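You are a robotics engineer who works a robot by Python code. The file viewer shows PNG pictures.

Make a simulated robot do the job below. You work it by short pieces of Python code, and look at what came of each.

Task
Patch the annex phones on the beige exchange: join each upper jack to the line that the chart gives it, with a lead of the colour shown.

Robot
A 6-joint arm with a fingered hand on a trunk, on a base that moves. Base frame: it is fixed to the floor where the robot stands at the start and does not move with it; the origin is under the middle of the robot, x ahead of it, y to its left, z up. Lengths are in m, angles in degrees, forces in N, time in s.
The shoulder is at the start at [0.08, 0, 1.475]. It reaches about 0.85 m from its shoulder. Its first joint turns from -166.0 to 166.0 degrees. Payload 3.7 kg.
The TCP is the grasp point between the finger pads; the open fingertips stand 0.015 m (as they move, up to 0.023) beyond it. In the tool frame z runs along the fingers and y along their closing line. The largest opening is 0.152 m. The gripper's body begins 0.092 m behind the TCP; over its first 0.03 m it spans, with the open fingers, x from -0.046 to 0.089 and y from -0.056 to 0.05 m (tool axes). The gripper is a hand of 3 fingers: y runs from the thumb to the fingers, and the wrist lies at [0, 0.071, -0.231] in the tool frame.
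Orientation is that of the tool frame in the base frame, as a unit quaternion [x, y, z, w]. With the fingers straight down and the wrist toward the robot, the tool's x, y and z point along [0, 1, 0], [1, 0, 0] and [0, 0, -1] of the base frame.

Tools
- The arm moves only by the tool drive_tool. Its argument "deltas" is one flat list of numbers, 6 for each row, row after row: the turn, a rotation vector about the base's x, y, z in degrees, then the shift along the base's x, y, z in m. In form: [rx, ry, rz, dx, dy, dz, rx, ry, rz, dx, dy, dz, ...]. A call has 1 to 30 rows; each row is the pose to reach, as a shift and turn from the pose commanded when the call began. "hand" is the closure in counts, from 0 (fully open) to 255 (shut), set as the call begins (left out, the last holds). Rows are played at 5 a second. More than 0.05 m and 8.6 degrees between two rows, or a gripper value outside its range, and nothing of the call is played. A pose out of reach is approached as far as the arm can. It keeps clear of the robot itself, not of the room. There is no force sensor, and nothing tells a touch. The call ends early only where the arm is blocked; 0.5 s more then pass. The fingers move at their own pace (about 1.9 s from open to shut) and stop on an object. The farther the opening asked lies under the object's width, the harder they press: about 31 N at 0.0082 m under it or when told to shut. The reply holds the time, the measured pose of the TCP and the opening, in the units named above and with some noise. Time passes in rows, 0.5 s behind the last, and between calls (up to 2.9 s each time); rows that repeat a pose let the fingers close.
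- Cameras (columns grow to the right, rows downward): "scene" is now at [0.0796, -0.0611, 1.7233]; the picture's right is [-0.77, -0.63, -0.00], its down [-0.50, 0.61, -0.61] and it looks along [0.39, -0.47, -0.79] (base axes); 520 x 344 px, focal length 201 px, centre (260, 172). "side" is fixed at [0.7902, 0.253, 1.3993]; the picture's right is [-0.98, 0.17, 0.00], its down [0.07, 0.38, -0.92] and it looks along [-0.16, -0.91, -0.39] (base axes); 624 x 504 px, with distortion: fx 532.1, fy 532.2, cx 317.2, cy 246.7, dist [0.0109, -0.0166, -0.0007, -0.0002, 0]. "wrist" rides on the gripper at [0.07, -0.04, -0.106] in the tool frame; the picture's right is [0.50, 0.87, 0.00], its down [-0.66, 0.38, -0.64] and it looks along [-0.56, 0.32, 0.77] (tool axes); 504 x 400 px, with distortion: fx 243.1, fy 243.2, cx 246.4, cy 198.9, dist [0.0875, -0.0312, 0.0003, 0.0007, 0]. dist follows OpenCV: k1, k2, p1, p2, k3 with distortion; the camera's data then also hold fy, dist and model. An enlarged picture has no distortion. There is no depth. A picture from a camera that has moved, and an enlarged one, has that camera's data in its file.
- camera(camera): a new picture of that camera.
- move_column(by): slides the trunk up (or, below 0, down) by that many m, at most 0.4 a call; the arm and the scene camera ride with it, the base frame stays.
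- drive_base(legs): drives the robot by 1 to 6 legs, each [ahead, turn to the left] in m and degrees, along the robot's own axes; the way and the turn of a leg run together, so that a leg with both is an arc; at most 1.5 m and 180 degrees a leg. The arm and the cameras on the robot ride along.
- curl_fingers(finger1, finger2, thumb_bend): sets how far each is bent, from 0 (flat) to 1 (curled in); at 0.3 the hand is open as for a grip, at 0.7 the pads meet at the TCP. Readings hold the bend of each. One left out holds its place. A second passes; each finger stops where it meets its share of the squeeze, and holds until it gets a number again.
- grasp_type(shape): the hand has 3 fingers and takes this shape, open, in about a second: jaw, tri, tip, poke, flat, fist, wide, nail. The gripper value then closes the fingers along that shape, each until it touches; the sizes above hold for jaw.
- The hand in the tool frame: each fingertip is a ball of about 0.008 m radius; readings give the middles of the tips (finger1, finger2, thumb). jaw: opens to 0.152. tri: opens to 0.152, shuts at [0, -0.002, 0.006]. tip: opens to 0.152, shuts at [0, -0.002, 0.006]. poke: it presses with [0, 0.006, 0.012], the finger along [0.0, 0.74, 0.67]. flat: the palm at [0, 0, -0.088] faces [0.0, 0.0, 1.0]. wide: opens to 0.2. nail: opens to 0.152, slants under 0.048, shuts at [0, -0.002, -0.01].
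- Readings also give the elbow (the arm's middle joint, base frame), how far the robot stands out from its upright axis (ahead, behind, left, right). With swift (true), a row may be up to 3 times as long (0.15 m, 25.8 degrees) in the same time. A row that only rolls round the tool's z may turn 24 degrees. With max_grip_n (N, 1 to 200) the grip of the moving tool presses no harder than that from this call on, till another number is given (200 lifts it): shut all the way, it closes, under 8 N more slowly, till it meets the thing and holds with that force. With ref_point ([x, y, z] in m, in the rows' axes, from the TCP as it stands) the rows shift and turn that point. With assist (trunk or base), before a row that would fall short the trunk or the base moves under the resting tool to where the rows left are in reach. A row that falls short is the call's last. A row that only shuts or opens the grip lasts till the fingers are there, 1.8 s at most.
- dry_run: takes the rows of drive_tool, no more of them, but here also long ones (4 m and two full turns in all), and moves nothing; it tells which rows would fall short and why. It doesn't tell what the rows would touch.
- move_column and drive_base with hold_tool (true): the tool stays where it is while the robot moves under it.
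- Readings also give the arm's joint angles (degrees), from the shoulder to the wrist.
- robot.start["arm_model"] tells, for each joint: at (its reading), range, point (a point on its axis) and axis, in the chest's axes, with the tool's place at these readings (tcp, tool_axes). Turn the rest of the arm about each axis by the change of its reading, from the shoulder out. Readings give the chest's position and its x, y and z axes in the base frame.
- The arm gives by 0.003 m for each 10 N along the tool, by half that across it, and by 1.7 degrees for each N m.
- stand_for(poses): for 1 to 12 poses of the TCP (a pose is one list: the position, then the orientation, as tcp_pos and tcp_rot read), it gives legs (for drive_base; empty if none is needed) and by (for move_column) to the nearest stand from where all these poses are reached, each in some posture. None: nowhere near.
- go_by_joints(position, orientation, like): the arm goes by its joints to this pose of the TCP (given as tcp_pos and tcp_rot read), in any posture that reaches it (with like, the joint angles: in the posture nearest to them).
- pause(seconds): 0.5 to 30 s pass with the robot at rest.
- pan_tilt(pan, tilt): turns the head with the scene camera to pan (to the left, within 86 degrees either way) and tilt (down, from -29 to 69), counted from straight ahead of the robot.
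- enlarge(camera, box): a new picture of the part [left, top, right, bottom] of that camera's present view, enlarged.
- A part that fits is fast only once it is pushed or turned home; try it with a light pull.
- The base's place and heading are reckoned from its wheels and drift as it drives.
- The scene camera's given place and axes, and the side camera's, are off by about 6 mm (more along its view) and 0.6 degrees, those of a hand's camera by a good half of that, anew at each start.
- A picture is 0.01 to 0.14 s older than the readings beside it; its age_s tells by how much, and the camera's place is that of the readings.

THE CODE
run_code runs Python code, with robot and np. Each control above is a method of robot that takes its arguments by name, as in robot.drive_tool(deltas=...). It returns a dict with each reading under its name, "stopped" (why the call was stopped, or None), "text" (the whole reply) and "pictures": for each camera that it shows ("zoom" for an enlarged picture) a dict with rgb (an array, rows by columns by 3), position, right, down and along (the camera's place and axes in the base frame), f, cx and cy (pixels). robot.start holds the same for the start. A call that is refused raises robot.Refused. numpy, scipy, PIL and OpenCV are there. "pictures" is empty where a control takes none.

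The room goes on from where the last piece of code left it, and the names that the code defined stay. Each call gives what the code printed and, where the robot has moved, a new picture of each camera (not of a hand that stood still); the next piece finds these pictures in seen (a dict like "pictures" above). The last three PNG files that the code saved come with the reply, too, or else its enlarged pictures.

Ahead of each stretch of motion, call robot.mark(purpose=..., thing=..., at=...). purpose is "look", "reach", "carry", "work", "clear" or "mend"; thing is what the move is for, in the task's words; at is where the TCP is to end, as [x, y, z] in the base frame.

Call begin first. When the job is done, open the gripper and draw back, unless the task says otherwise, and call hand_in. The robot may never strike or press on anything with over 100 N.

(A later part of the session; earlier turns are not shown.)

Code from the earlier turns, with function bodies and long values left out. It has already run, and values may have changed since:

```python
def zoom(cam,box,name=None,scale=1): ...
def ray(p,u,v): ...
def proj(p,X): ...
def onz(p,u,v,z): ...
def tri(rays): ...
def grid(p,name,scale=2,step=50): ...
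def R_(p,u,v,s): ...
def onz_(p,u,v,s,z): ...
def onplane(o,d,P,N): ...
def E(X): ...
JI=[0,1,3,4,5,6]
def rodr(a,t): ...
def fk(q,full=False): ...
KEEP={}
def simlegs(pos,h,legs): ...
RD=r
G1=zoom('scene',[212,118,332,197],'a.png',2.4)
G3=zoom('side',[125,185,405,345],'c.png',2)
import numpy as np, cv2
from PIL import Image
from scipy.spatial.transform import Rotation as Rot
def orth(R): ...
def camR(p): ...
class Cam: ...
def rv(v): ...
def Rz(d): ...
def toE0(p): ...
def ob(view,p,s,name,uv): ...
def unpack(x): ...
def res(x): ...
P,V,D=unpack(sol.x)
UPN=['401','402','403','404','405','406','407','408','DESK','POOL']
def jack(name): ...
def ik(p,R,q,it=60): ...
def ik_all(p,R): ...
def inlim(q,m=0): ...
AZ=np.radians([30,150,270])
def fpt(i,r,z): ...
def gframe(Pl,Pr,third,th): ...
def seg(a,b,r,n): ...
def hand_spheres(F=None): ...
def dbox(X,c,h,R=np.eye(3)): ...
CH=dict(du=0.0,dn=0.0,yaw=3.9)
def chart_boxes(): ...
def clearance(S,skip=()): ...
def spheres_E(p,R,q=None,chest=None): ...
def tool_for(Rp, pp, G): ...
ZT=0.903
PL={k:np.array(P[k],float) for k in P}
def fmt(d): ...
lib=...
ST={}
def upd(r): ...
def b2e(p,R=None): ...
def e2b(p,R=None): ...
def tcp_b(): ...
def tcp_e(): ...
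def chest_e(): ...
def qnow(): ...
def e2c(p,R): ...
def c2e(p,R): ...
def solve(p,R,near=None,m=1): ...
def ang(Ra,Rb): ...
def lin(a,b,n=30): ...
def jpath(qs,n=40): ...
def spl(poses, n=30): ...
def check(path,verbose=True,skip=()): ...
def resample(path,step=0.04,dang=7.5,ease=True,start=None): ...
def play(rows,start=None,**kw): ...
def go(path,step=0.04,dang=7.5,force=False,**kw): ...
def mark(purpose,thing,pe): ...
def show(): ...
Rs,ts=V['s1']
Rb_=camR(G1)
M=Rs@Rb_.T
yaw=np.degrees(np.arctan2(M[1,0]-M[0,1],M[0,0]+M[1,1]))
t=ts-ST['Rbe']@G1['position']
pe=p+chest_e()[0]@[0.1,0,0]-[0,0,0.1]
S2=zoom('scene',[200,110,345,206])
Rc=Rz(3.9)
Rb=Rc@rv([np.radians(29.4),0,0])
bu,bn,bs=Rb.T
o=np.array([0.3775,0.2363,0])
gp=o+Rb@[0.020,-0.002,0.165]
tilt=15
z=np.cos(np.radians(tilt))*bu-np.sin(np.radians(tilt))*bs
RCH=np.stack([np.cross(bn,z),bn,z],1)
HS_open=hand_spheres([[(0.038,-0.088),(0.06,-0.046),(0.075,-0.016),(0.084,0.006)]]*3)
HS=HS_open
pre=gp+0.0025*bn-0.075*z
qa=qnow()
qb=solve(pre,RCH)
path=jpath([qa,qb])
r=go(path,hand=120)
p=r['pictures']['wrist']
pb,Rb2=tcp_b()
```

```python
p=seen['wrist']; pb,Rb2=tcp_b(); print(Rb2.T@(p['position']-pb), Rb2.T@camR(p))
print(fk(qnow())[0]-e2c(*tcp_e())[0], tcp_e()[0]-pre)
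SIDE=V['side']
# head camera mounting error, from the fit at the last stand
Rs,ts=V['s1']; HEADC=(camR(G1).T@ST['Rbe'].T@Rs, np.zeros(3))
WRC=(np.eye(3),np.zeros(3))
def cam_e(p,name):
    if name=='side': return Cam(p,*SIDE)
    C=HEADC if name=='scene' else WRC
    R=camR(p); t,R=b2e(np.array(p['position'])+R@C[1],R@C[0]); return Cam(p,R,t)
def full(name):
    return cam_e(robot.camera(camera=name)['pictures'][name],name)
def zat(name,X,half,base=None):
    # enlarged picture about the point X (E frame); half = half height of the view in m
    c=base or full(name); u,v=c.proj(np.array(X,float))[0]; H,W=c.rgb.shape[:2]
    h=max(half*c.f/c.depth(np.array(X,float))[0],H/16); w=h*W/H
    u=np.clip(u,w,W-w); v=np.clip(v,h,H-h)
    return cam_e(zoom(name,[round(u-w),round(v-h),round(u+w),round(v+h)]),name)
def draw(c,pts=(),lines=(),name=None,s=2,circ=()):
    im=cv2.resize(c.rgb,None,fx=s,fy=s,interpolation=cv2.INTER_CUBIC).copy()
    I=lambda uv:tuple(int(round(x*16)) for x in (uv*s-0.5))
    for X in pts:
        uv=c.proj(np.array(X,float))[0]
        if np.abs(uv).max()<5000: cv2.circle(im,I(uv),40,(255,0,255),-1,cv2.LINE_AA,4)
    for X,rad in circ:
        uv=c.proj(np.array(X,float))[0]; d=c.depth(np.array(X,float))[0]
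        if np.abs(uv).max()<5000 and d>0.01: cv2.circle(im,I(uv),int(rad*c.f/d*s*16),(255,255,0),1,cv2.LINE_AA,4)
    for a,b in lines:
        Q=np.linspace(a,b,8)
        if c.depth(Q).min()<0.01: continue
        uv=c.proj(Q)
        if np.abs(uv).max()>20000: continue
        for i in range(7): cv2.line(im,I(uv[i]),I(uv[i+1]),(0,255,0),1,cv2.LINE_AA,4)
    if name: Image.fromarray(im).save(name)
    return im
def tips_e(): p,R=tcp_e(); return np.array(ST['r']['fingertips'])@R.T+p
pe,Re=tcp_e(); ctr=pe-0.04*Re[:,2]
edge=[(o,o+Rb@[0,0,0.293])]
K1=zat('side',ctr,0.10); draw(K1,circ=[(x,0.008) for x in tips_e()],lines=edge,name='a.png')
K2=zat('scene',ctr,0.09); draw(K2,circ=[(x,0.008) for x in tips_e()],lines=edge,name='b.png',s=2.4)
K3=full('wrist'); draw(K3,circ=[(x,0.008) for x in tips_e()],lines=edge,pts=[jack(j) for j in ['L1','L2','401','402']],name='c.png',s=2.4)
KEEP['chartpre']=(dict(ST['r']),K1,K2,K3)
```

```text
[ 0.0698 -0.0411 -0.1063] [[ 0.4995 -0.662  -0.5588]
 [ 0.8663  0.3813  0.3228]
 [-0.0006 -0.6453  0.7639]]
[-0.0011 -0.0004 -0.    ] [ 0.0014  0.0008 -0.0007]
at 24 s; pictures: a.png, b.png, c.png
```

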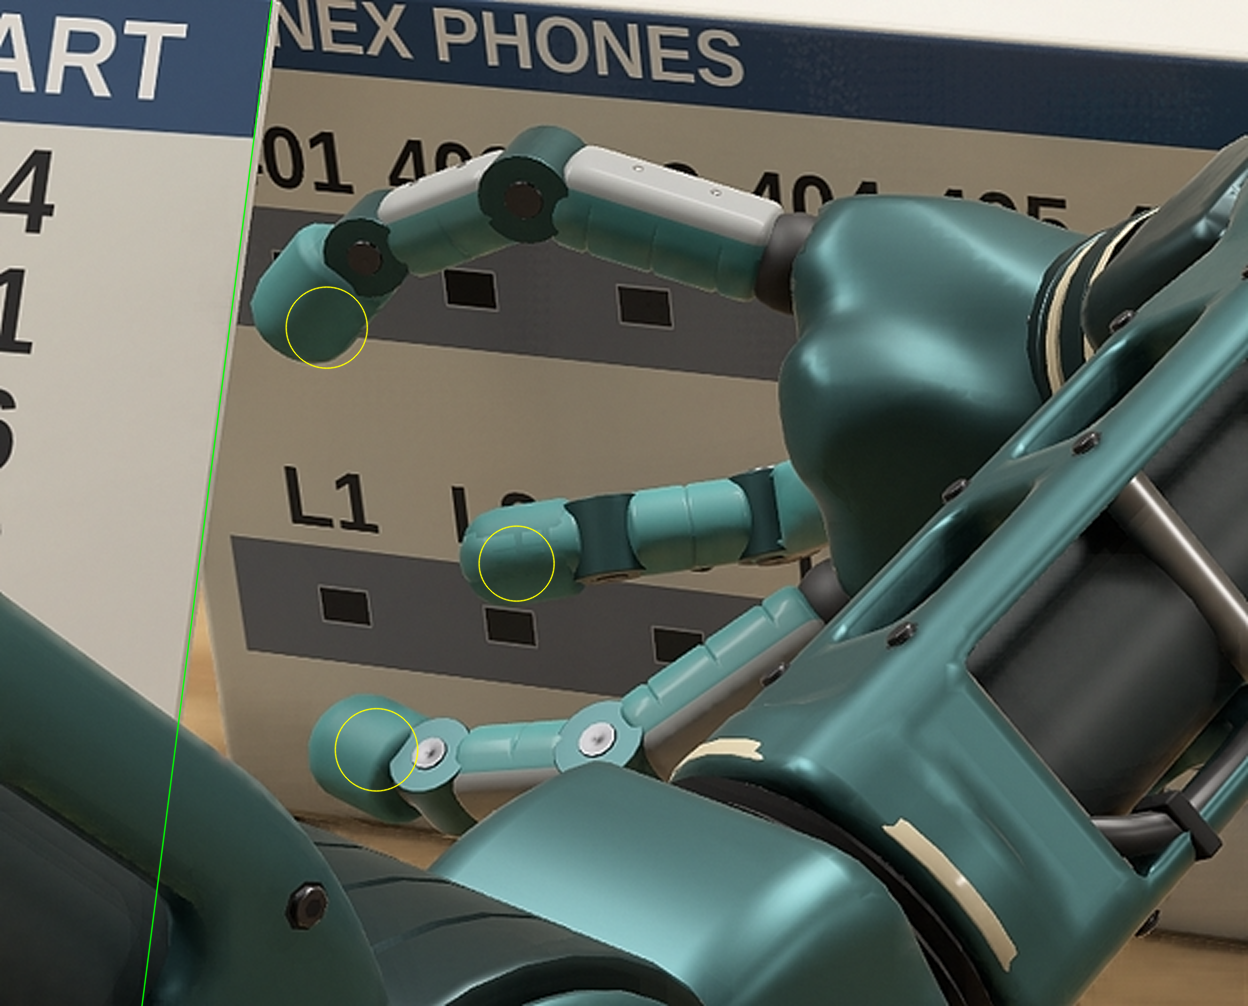

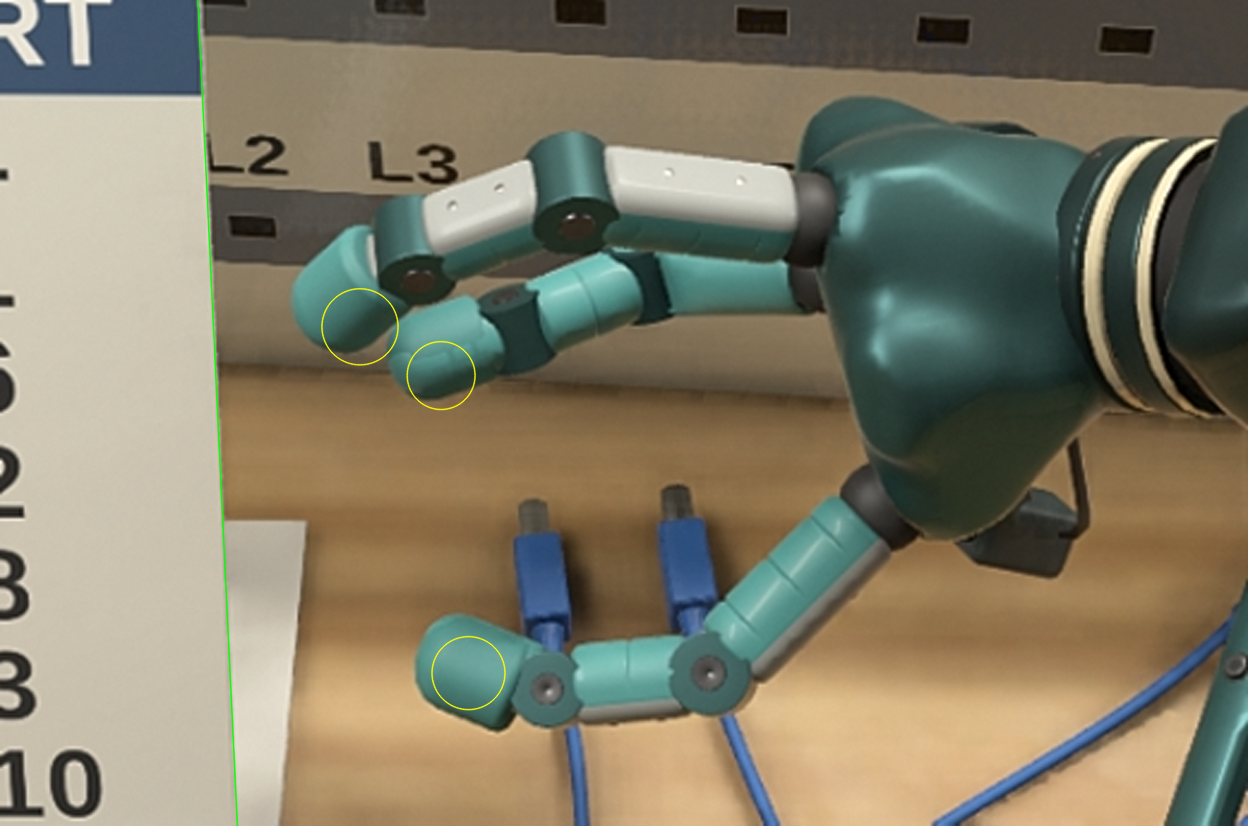

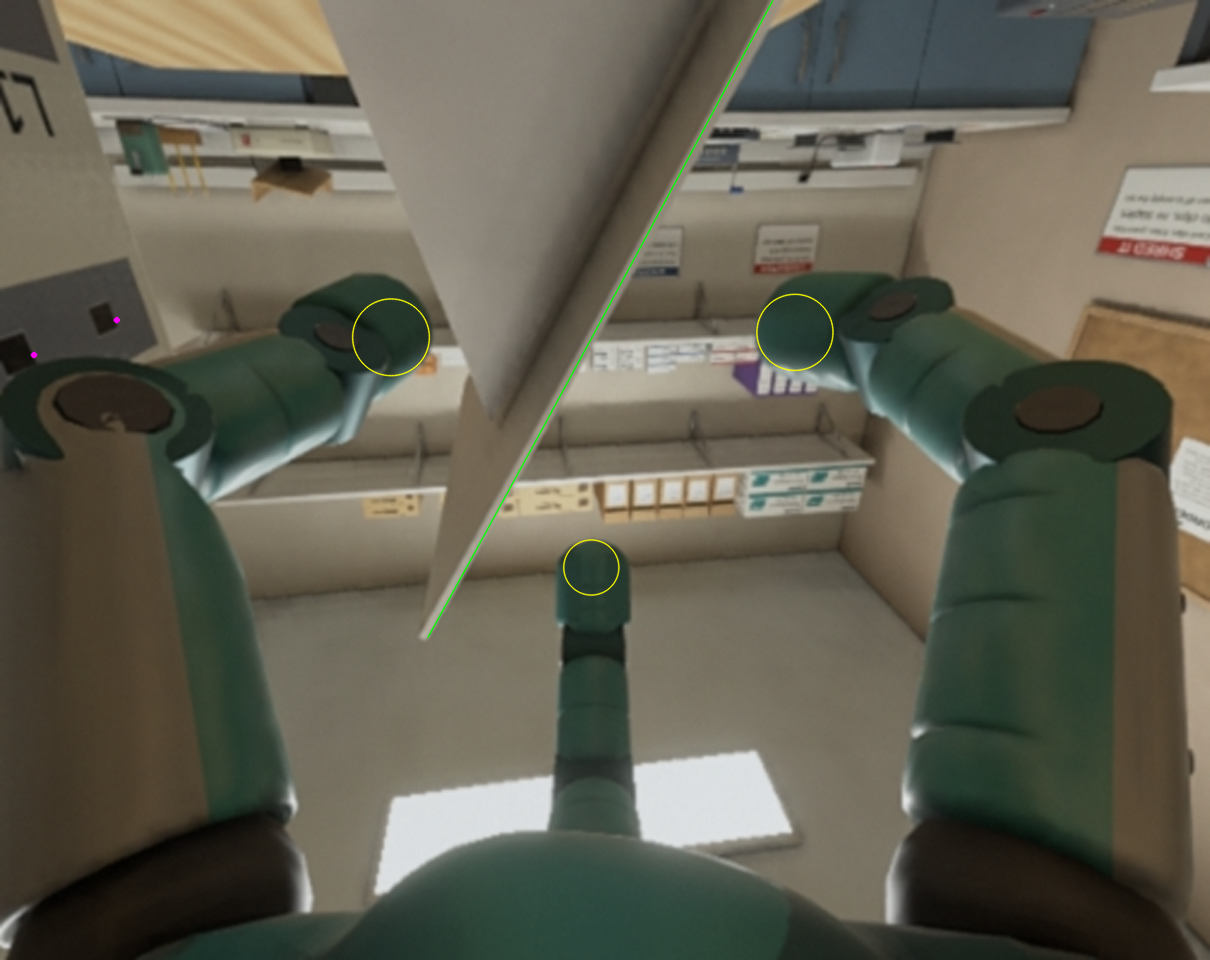

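```python
def onfinger(c,uv,s,i,off,pose):
    p,R=pose; o_,d=c.ray(uv[0]/s,uv[1]/s); o_=R.T@(o_-p); d=R.T@d
    N=np.array([-np.sin(AZ[i]),np.cos(AZ[i]),0]); sg=np.sign(o_@N)
    X=o_+d*(sg*off-o_@N)/(d@N); return np.array([X@fpt(i,1,0),X[2]])
pose=tcp_e()
print('f1 scene',[onfinger(K2,uv,2.4,0,off,pose) for uv,off in [((876,505),0),((709,673),0.010),((547,688),0.009),((468,672),0)]])
print('f1 side',[onfinger(K1,uv,2,0,off,pose) for uv,off in [((597,741),0.010),((429,752),0.009)]])
print('f2 side',[onfinger(K1,uv,2,1,off,pose) for uv,off in [((523,201),0.010),((363,257),0.009)]])
print('wrist',[onfinger(K3,uv,2.4,i,off,pose) for uv,i,off in [((1058,409),0,0.010),((893,306),0,0.009),((113,406),2,0.010),((333,337),2,0.009)]])
HS=hand_spheres([[(0.038,-0.088),(0.06,-0.046),(0.06,-0.012),(0.048,0.006)]]*3)
tg=gp+0.0025*bn+np.array([0,0.001,-0.001])
mark('reach','the chart, to slide it clear of the left jacks',tg)
r=go(lin(tcp_e(),(tg,RCH)),step=0.025)
r=play([tcp_e()]*5,hand=255,max_grip_n=15); show()
K0=zat('side',[0.39,0.2,0.05],0.08)
c0=zat('scene',[0.6,0.24,0.02],0.10)
mark('carry','the chart, aside from the left jacks',tg+bu*0.16)
p,R=tcp_e(); r=play([(p+bu*0.003,R),(p+bu*0.006,R)]); show()
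c1=zat('scene',[0.6,0.24,0.02],0.10)
Image.fromarray(np.vstack([c0.rgb,c1.rgb])).resize((780,1032)).save('a.png')
```

```text
f1 scene [array([ 0.0336, -0.0888]), array([ 0.061 , -0.0461]), array([ 0.056 , -0.0111]), array([0.0481, 0.0065])]
f1 side [array([ 0.064 , -0.0456]), array([ 0.0584, -0.0105])]
f2 side [array([ 0.0679, -0.0461]), array([ 0.0634, -0.011 ])]
wrist [array([ 0.0667, -0.0481]), array([ 0.0619, -0.0126]), array([ 0.0687, -0.0488]), array([ 0.0552, -0.0164])]
ok qmin [  14.   24.   79.   57.  -92. -143.] qmax [  22.   30.   86.   59.  -86. -139.] end [  14.   24.   86.   57.  -86. -139.] jump 0.4 {'table': 71, 'exch': 71, 'chart': 17}
t 29.0 tcpE [0.4025 0.1573 0.1434] q [  14.6   23.9   86.3   56.7  -85.7 -138.8] w 0.0009 bend [0.7, 0.71, 0.7] tips [[0.0057, 0.0042, 0.0062], [-0.0063, 0.0042, 0.0048], [0.0005, -0.0103, 0.0074]] chestz 1.3742
t 29.9 tcpE [0.407  0.1581 0.1447] q [  13.9   23.7   86.6   56.4  -85.3 -138.4] w 0.0016 bend [0.7, 0.71, 0.7] tips [[0.0057, 0.0042, 0.0062], [-0.0063, 0.0042, 0.0048], [0.0005, -0.0103, 0.0074]] chestz 1.3738
at 30 s; pictures: scene, wrist, side, a.png
```

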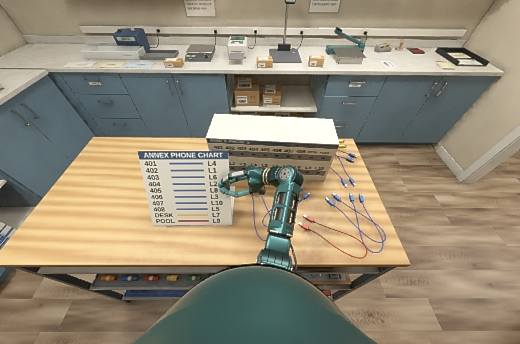

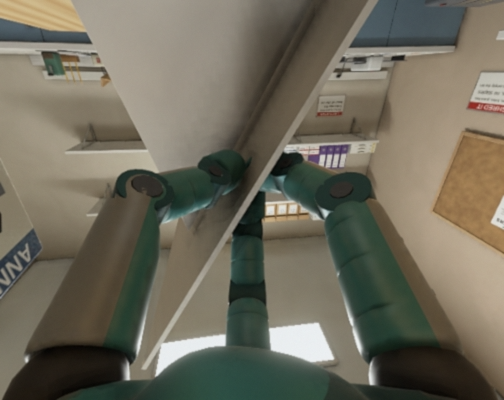

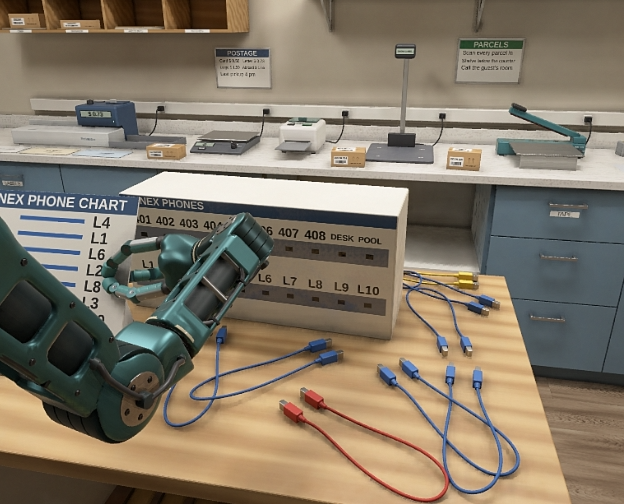

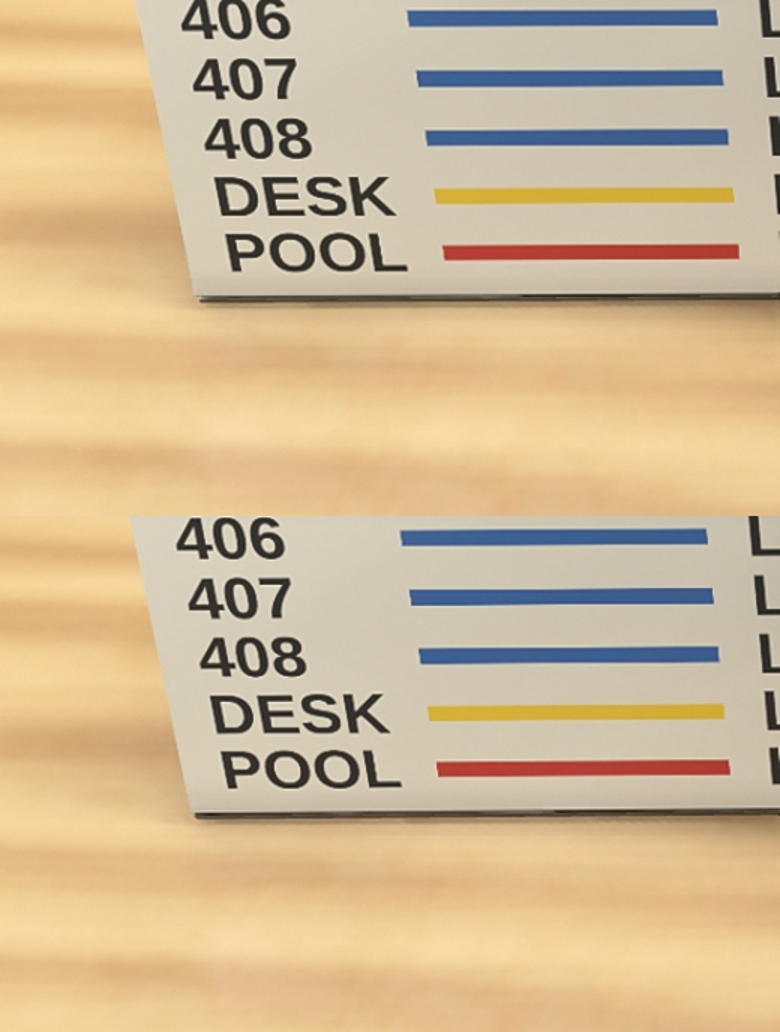

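```python
p,R=tcp_e(); CH['du']=0.4
r=go(lin((p,R),(p+bu*0.165,R)),step=0.022); show()
K1=zat('scene',[0.68,0.18,0.10],0.20); draw(K1,name='a.png',s=2)
K2=zat('side',tcp_e()[0]-0.04*tcp_e()[1][:,2],0.10); draw(K2,circ=[(x,0.008) for x in tips_e()],name='b.png',s=1.5)
```

```text
ok qmin [  -9.   22.   87.   45.  -85. -138.] qmax [  13.   24.   90.   56.  -70. -124.] end [  -9.   23.   89.   45.  -70. -124.] jump 0.8 {'table': 73, 'exch': 85, 'chart': 191}
t 32.2 tcpE [0.5736 0.1694 0.1434] q [  -8.7   22.2   88.9   45.2  -69.3 -124. ] w 0.0019 bend [0.71, 0.71, 0.69] tips [[0.0057, 0.0042, 0.0062], [-0.0063, 0.0042, 0.0048], [0.0004, -0.0097, 0.0056]] chestz 1.3738
at 32 s; pictures: scene, wrist, side, a.png, b.png
```

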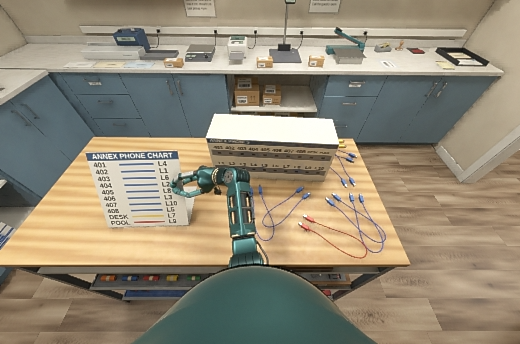

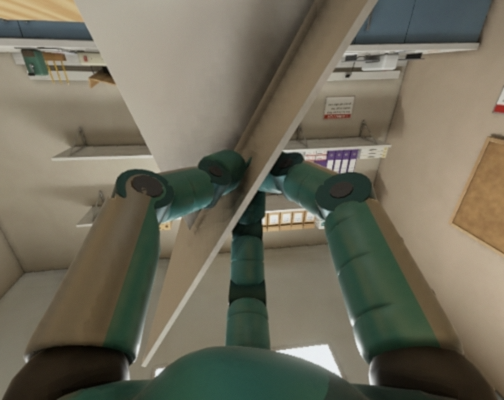

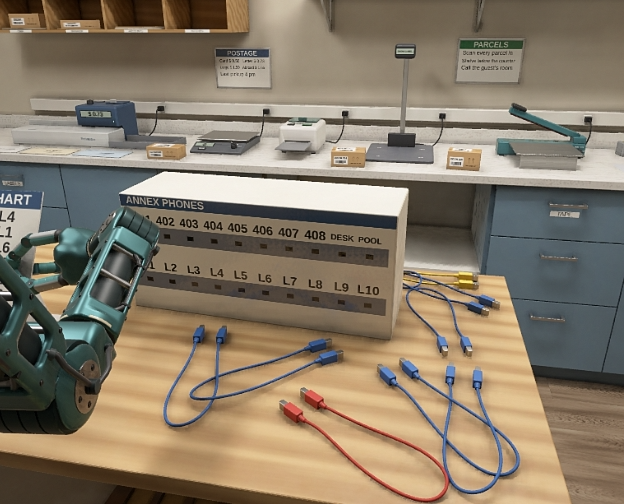

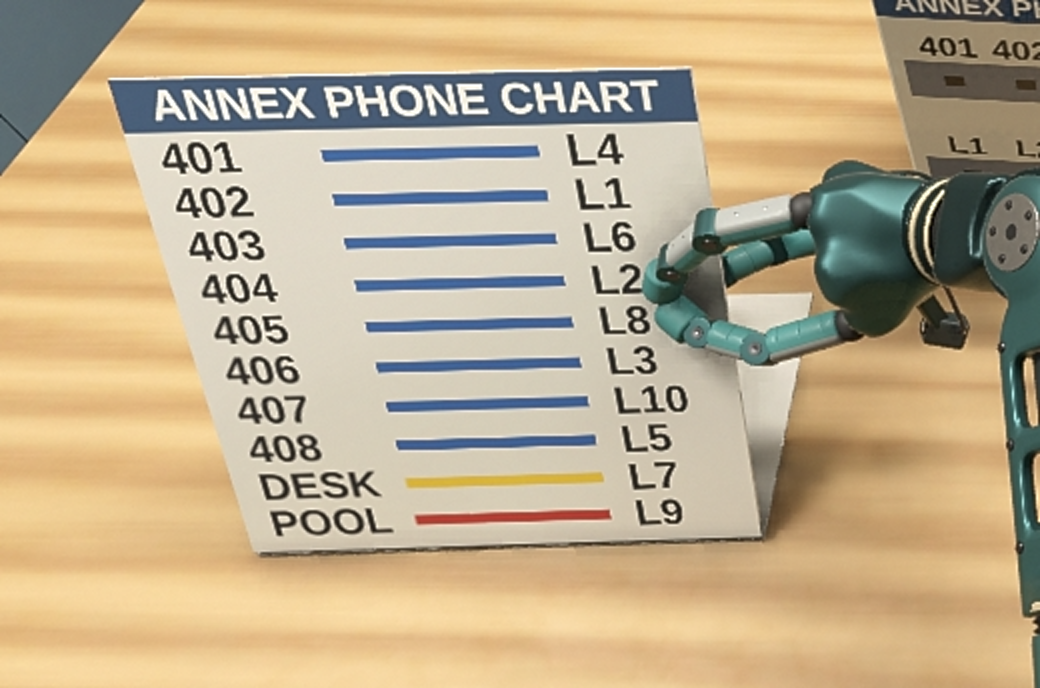

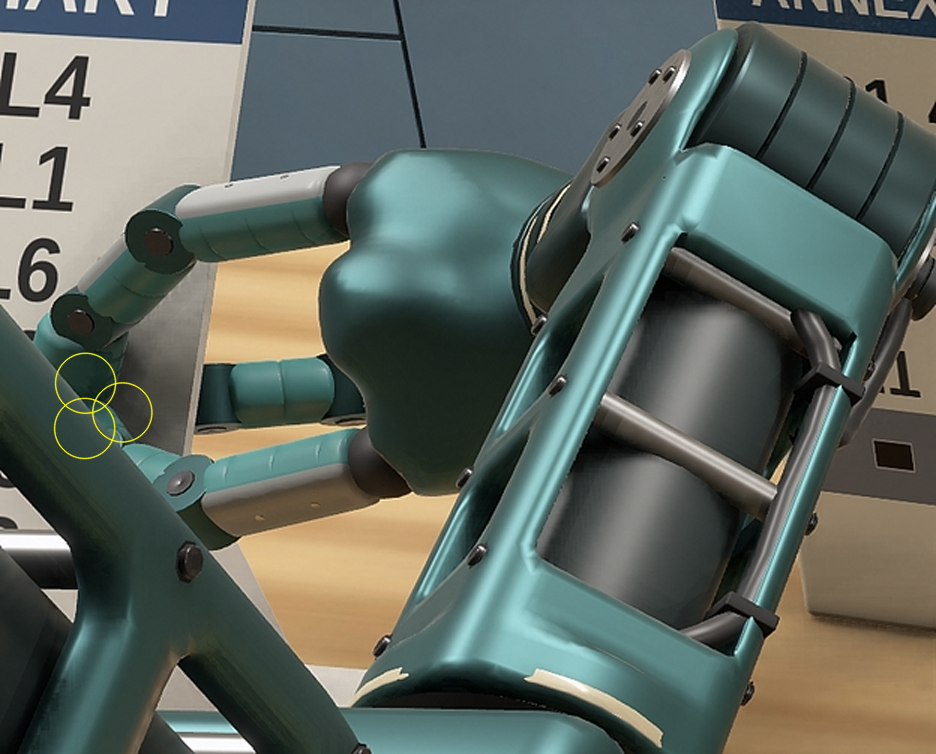

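```python
p,R=tcp_e()
mark('clear','the chart',p-0.07*R[:,2])
p1=p-[0,0,0.003]
r=play([(p1,R)]); r=play([(p1,R)]*3,start=(p1,R),hand=170)
HS=hand_spheres([[(0.036,-0.088),(0.055,-0.043),(0.047,-0.009),(0.034,0.006)]]*3)
CH['du']=0.171; CH['dn']=0.012
G4=gframe(fpt(0,0.008,0.006),fpt(2,0.024,0.006),1,47)
hov=tool_for(Rz(-82),PL['A1']+Rz(-82)@[-0.03,0,0.075],G4)
back=(p1-0.07*R[:,2],R)
qb=solve(*back); qh=solve(*hov,near=qb); print(qb,qh)
path=lin(tcp_e(),back,10)+jpath([qb,qh]); print(check(path[8:]))
print(np.array([p for p,R in path[::5]]))
```

```text
[   0.2573   23.4225   89.676    49.7862  -76.8353 -128.4489] [-15.9013  11.7506 111.8056 -44.8235 -94.8309 -63.6239]
ok qmin [ -16.   12.   90.  -45.  -95. -128.] qmax [  0.  23. 112.  50. -76. -64.] end [-16.  12. 112. -45. -95. -64.] jump 8.1 {'table': 28, 'exch': 74, 'chart': 24}
(np.True_, {'table': np.float64(0.02761901635152684), 'exch': np.float64(0.07421651419148016), 'chart': np.float64(0.023928698971723603)})
[[0.5664 0.1681 0.1422]
 [0.5333 0.1613 0.1501]
 [0.5071 0.1556 0.1502]
 [0.5028 0.1528 0.1201]
 [0.4921 0.1472 0.0941]
 [0.4749 0.1395 0.0737]
 [0.4517 0.1304 0.0601]
 [0.4233 0.1211 0.0548]
 [0.3906 0.1131 0.0588]
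 [0.3551 0.1082 0.0728]]
at 35 s; pictures: scene, wrist, side
```

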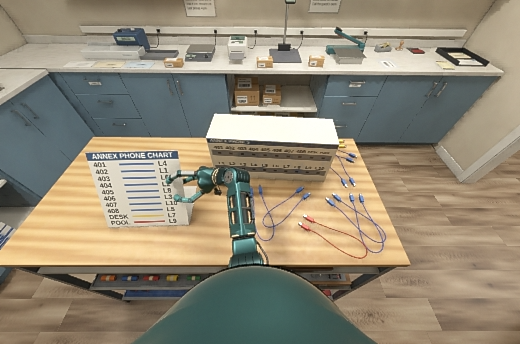

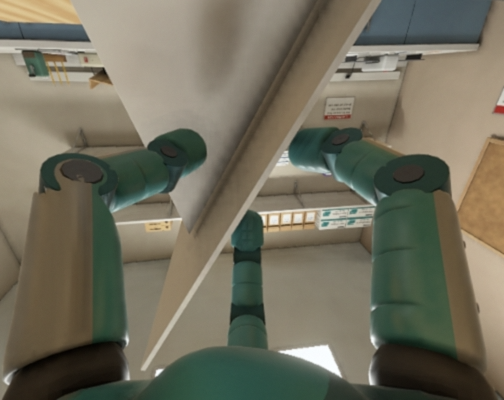

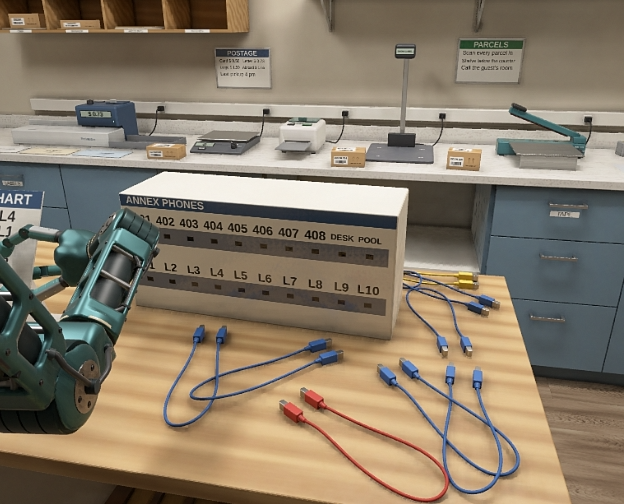

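```python
sidefull=full('side')
FT=[zat('side',[u,0,z],0.065,sidefull) for u in (0.06,0.17,0.28,0.38) for z in (0.075,0.165)]
path=spl([back,hov]); 
mark('reach','a blue lead, first plug',hov[0])
r=go(path); show()
r=upd(robot.curl_fingers(finger1=0.68,finger2=1.0,thumb_bend=0.60)); show()
pe,Re=tcp_e(); ctr=pe-0.03*Re[:,2]
K1=zat('side',ctr,0.07); draw(K1,circ=[(x,0.008) for x in tips_e()],name='a.png')
K2=zat('scene',ctr,0.06); draw(K2,circ=[(x,0.008) for x in tips_e()],name='b.png',s=2)
K3=full('wrist'); draw(K3,circ=[(x,0.008) for x in tips_e()],pts=[jack('L%d'%j) for j in range(1,11)]+[jack(j) for j in UPN]+[PL['A1'],PL['A2']],name='c.png',s=2.4)
```

```text
ok qmin [ -16.    9.   89.  -45.  -95. -130.] qmax [ 12.  24. 120.  51. -70. -64.] end [-16.  12. 112. -45. -95. -64.] jump 3.9 {'table': 61, 'exch': 75, 'chart': 8}
t 38.5 tcpE [0.3253 0.107  0.0916] q [-15.7  11.8 111.8 -44.8 -94.7 -63.1] w 0.0503 bend [0.57, 0.56, 0.57] tips [[0.0294, 0.0171, 0.0061], [-0.0298, 0.0169, 0.0061], [0.0, -0.0338, 0.0056]] chestz 1.3753
t 39.8 tcpE [0.3253 0.1067 0.0916] q [-15.7  11.7 111.8 -44.8 -94.5 -63.4] w 0.021 bend [0.67, 0.77, 0.6] tips [[0.0125, 0.0072, 0.0072], [-0.0002, -0.0007, -0.007], [-0.0001, -0.0266, 0.0064]] chestz 1.3753
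at 40 s; pictures: scene, wrist, side, a.png, b.png, c.png
```

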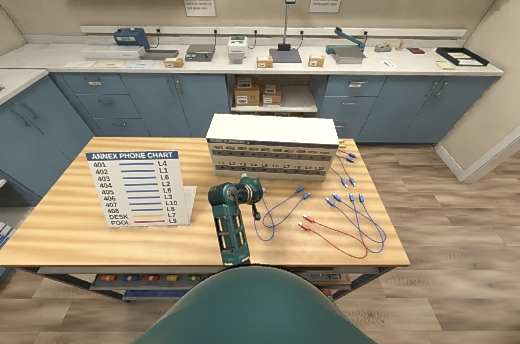

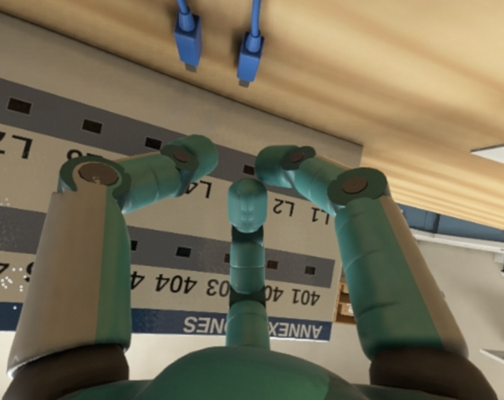

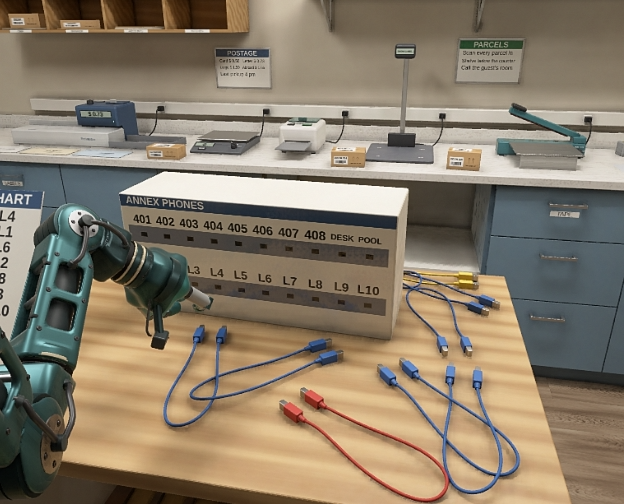

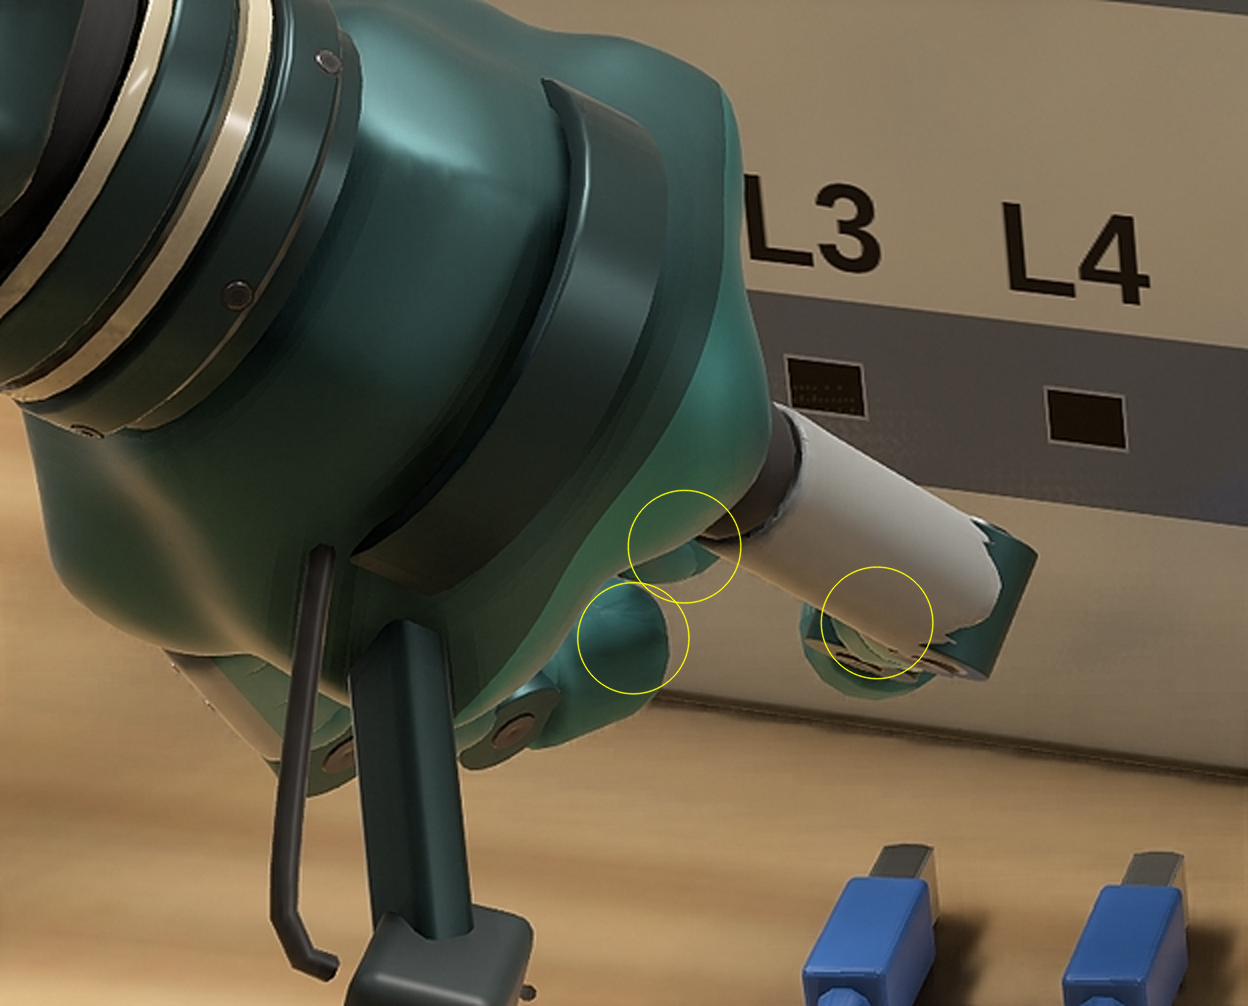

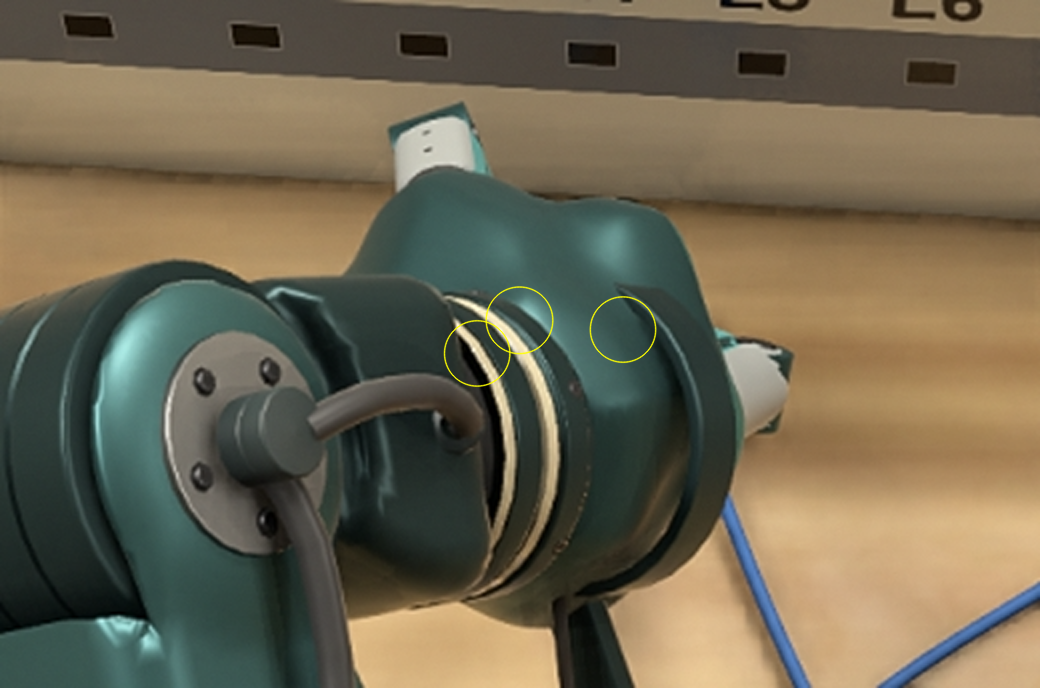

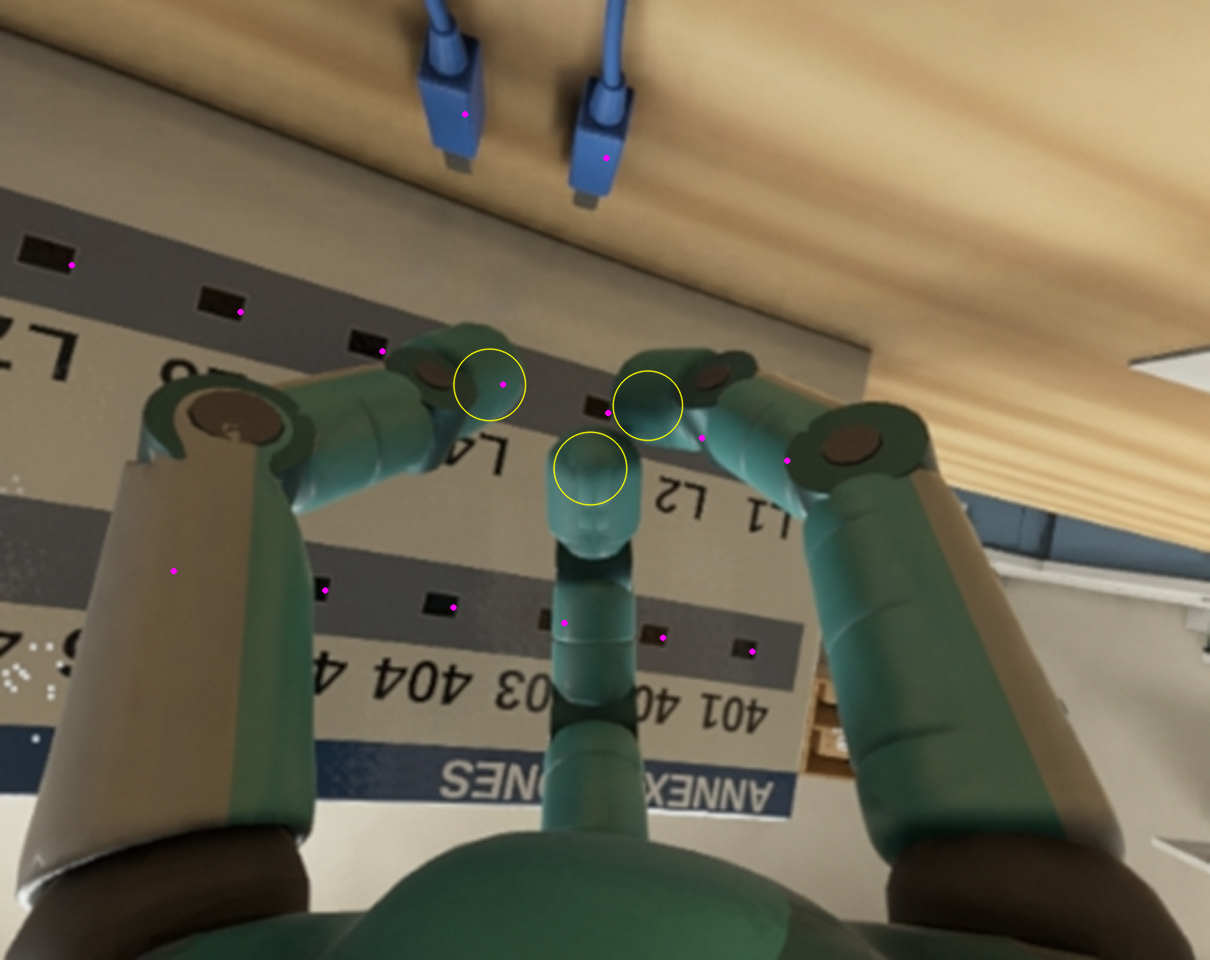

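```python
FT+= [zat('side',[u,0,z],0.065,sidefull) for u,z in [(0.44,0.17),(0.35,0.17)]]
K3=full('wrist'); print(robot.camera(camera='wrist')['text'])
K4=zat('wrist',tips_e().mean(0),0.04,K3); draw(K4,circ=[(x,0.008) for x in tips_e()],name='a.png',s=2)
PPM=4000.
uu=0.50-np.arange(int(0.51*PPM))/PPM; zz=0.23-np.arange(int(0.21*PPM))/PPM
GU,GZ=np.meshgrid(uu,zz); GX=np.stack([GU,0*GU,GZ],-1)
acc=np.zeros(GU.shape+(3,)); wt=np.zeros(GU.shape)
for i,c in enumerate(FT+[cam_e(G3,'side')]):
    im,ok=c.sample(GX); w=cv2.erode(ok.astype(np.uint8),np.ones((9,9))).astype(float)
    if i<8: w*=(GU<0.425)
    elif i<10: w*=(GZ>0.13)&(GU<0.5)
    else: w*=((GZ<0.13)&(GU>=0.425))
    acc+=im*w[...,None]; wt+=w
TEX=(acc/np.maximum(wt,1e-6)[...,None]).astype(np.uint8)
t=TEX.copy()
for j in UPN+['L%d'%k for k in range(1,11)]:
    X=jack(j); cv2.circle(t,(int(round((0.5-X[0])*PPM)),int(round((0.23-X[2])*PPM))),3,(255,0,255),-1)
Image.fromarray(t).resize((1530,630)).save('b.png')
```

```text
taken
at 40 s; pictures: a.png, b.png
```

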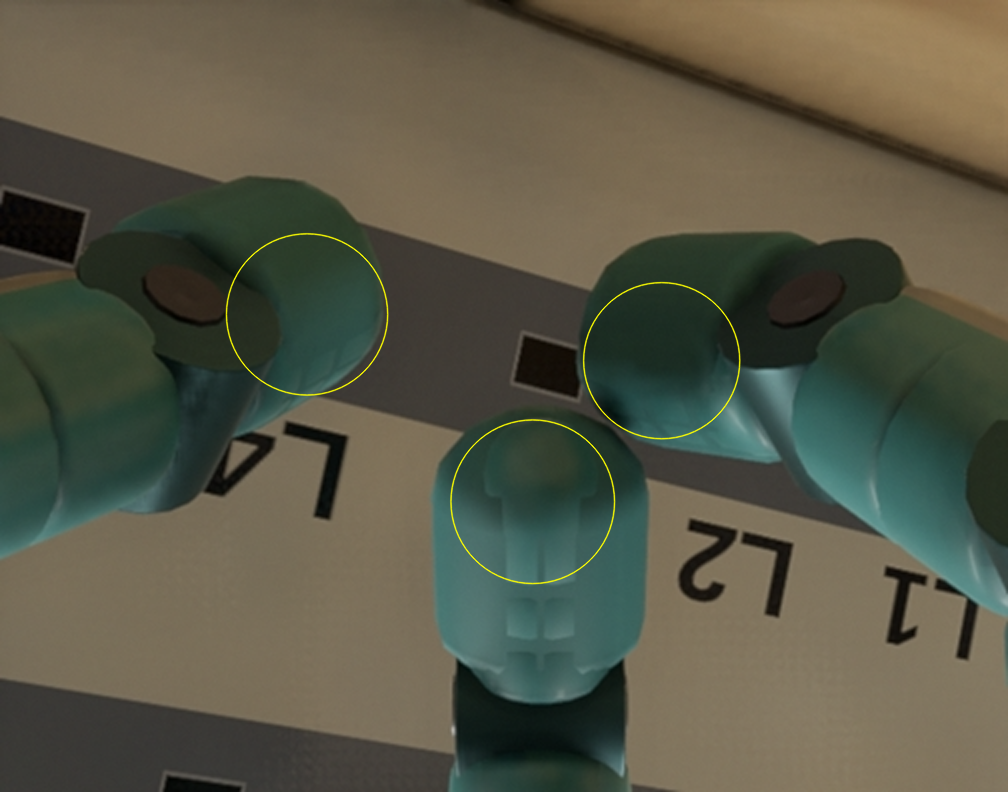

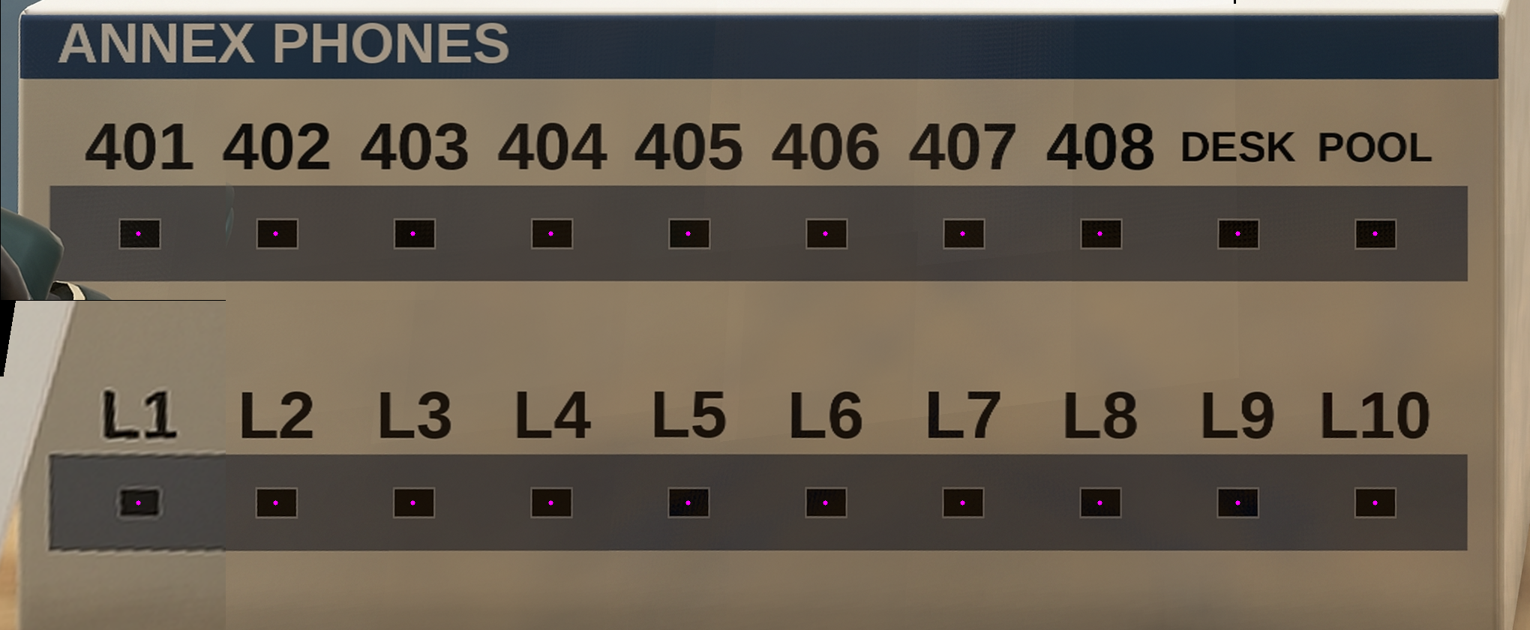

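```python
JN=UPN+['L%d'%k for k in range(1,11)]
def gray(im): return im.astype(np.float32).mean(-1)
def subpk(y,i): 
    d=y[i-1]-2*y[i]+y[i+1]; return i+(0.5*(y[i-1]-y[i+1])/d if d!=0 else 0)
def rim(c,X):
    s=np.arange(-100,101)*1e-4; U,Z=np.meshgrid(X[0]+s,X[2]+s); im,ok=c.sample(np.stack([U,0*U,Z],-1))
    if not ok.all(): return None
    g=cv2.GaussianBlur(gray(im),(0,0),1.0); pu=g[70:131].mean(0); pz=g[:,55:146].mean(1); o=[]
    for y,h in ((pu,68),(pz,48)):
        a=subpk(y,100-h-12+np.argmax(y[100-h-12:100-h+12])); b=subpk(y,100+h-12+np.argmax(y[100+h-12:100+h+12])); o+=[((a+b)/2-100)*0.1,(b-a)*0.1]
    return o
for j in JN:
    rr=[x for x in (rim(c,jack(j)) for c in (FT[8:] if j=='401' else FT[:8] if j!='L1' else [K1])) if x]
    if rr: print(j,len(rr),np.round(np.mean(rr,0),2),np.round(np.std(rr,0)[[0,2]],2))
```

```text
401 1 [-0.52 13.66 -0.07  9.76] [0. 0.]
402 1 [-0.56 13.62  0.04  9.77] [0. 0.]
403 1 [-0.51 13.62  0.04  9.74] [0. 0.]
404 2 [-0.52 13.63  0.01  9.75] [0.02 0.01]
405 1 [-0.51 13.64 -0.01  9.78] [0. 0.]
406 2 [-0.48 13.62 -0.03  9.75] [0.01 0.  ]
407 1 [-0.45 13.63 -0.04  9.77] [0. 0.]
408 2 [-0.4  13.62 -0.09  9.77] [0.01 0.04]
DESK 1 [-0.35 13.58 -0.13  9.77] [0. 0.]
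POOL 1 [-0.27 13.62 -0.15  9.71] [0. 0.]
L1 1 [-0.78 13.79  0.06  7.36] [0. 0.]
L2 1 [-0.3  13.66 -0.01  9.81] [0. 0.]
L3 1 [-0.32 13.67 -0.01  9.78] [0. 0.]
L4 2 [-0.35 13.65  0.05  9.78] [0.03 0.04]
L5 1 [-0.29 13.65  0.07  9.77] [0. 0.]
L6 2 [-0.27 13.64  0.09  9.77] [0.02 0.01]
L7 1 [-0.19 13.59  0.06  9.77] [0. 0.]
L8 1 [-0.13 13.61  0.08  9.76] [0. 0.]
L9 1 [-0.18 13.61  0.01  9.76] [0. 0.]
L10 1 [-0.16 13.58  0.03  9.75] [0. 0.]
at 40 s; pictures: none, as the robot has not moved
```

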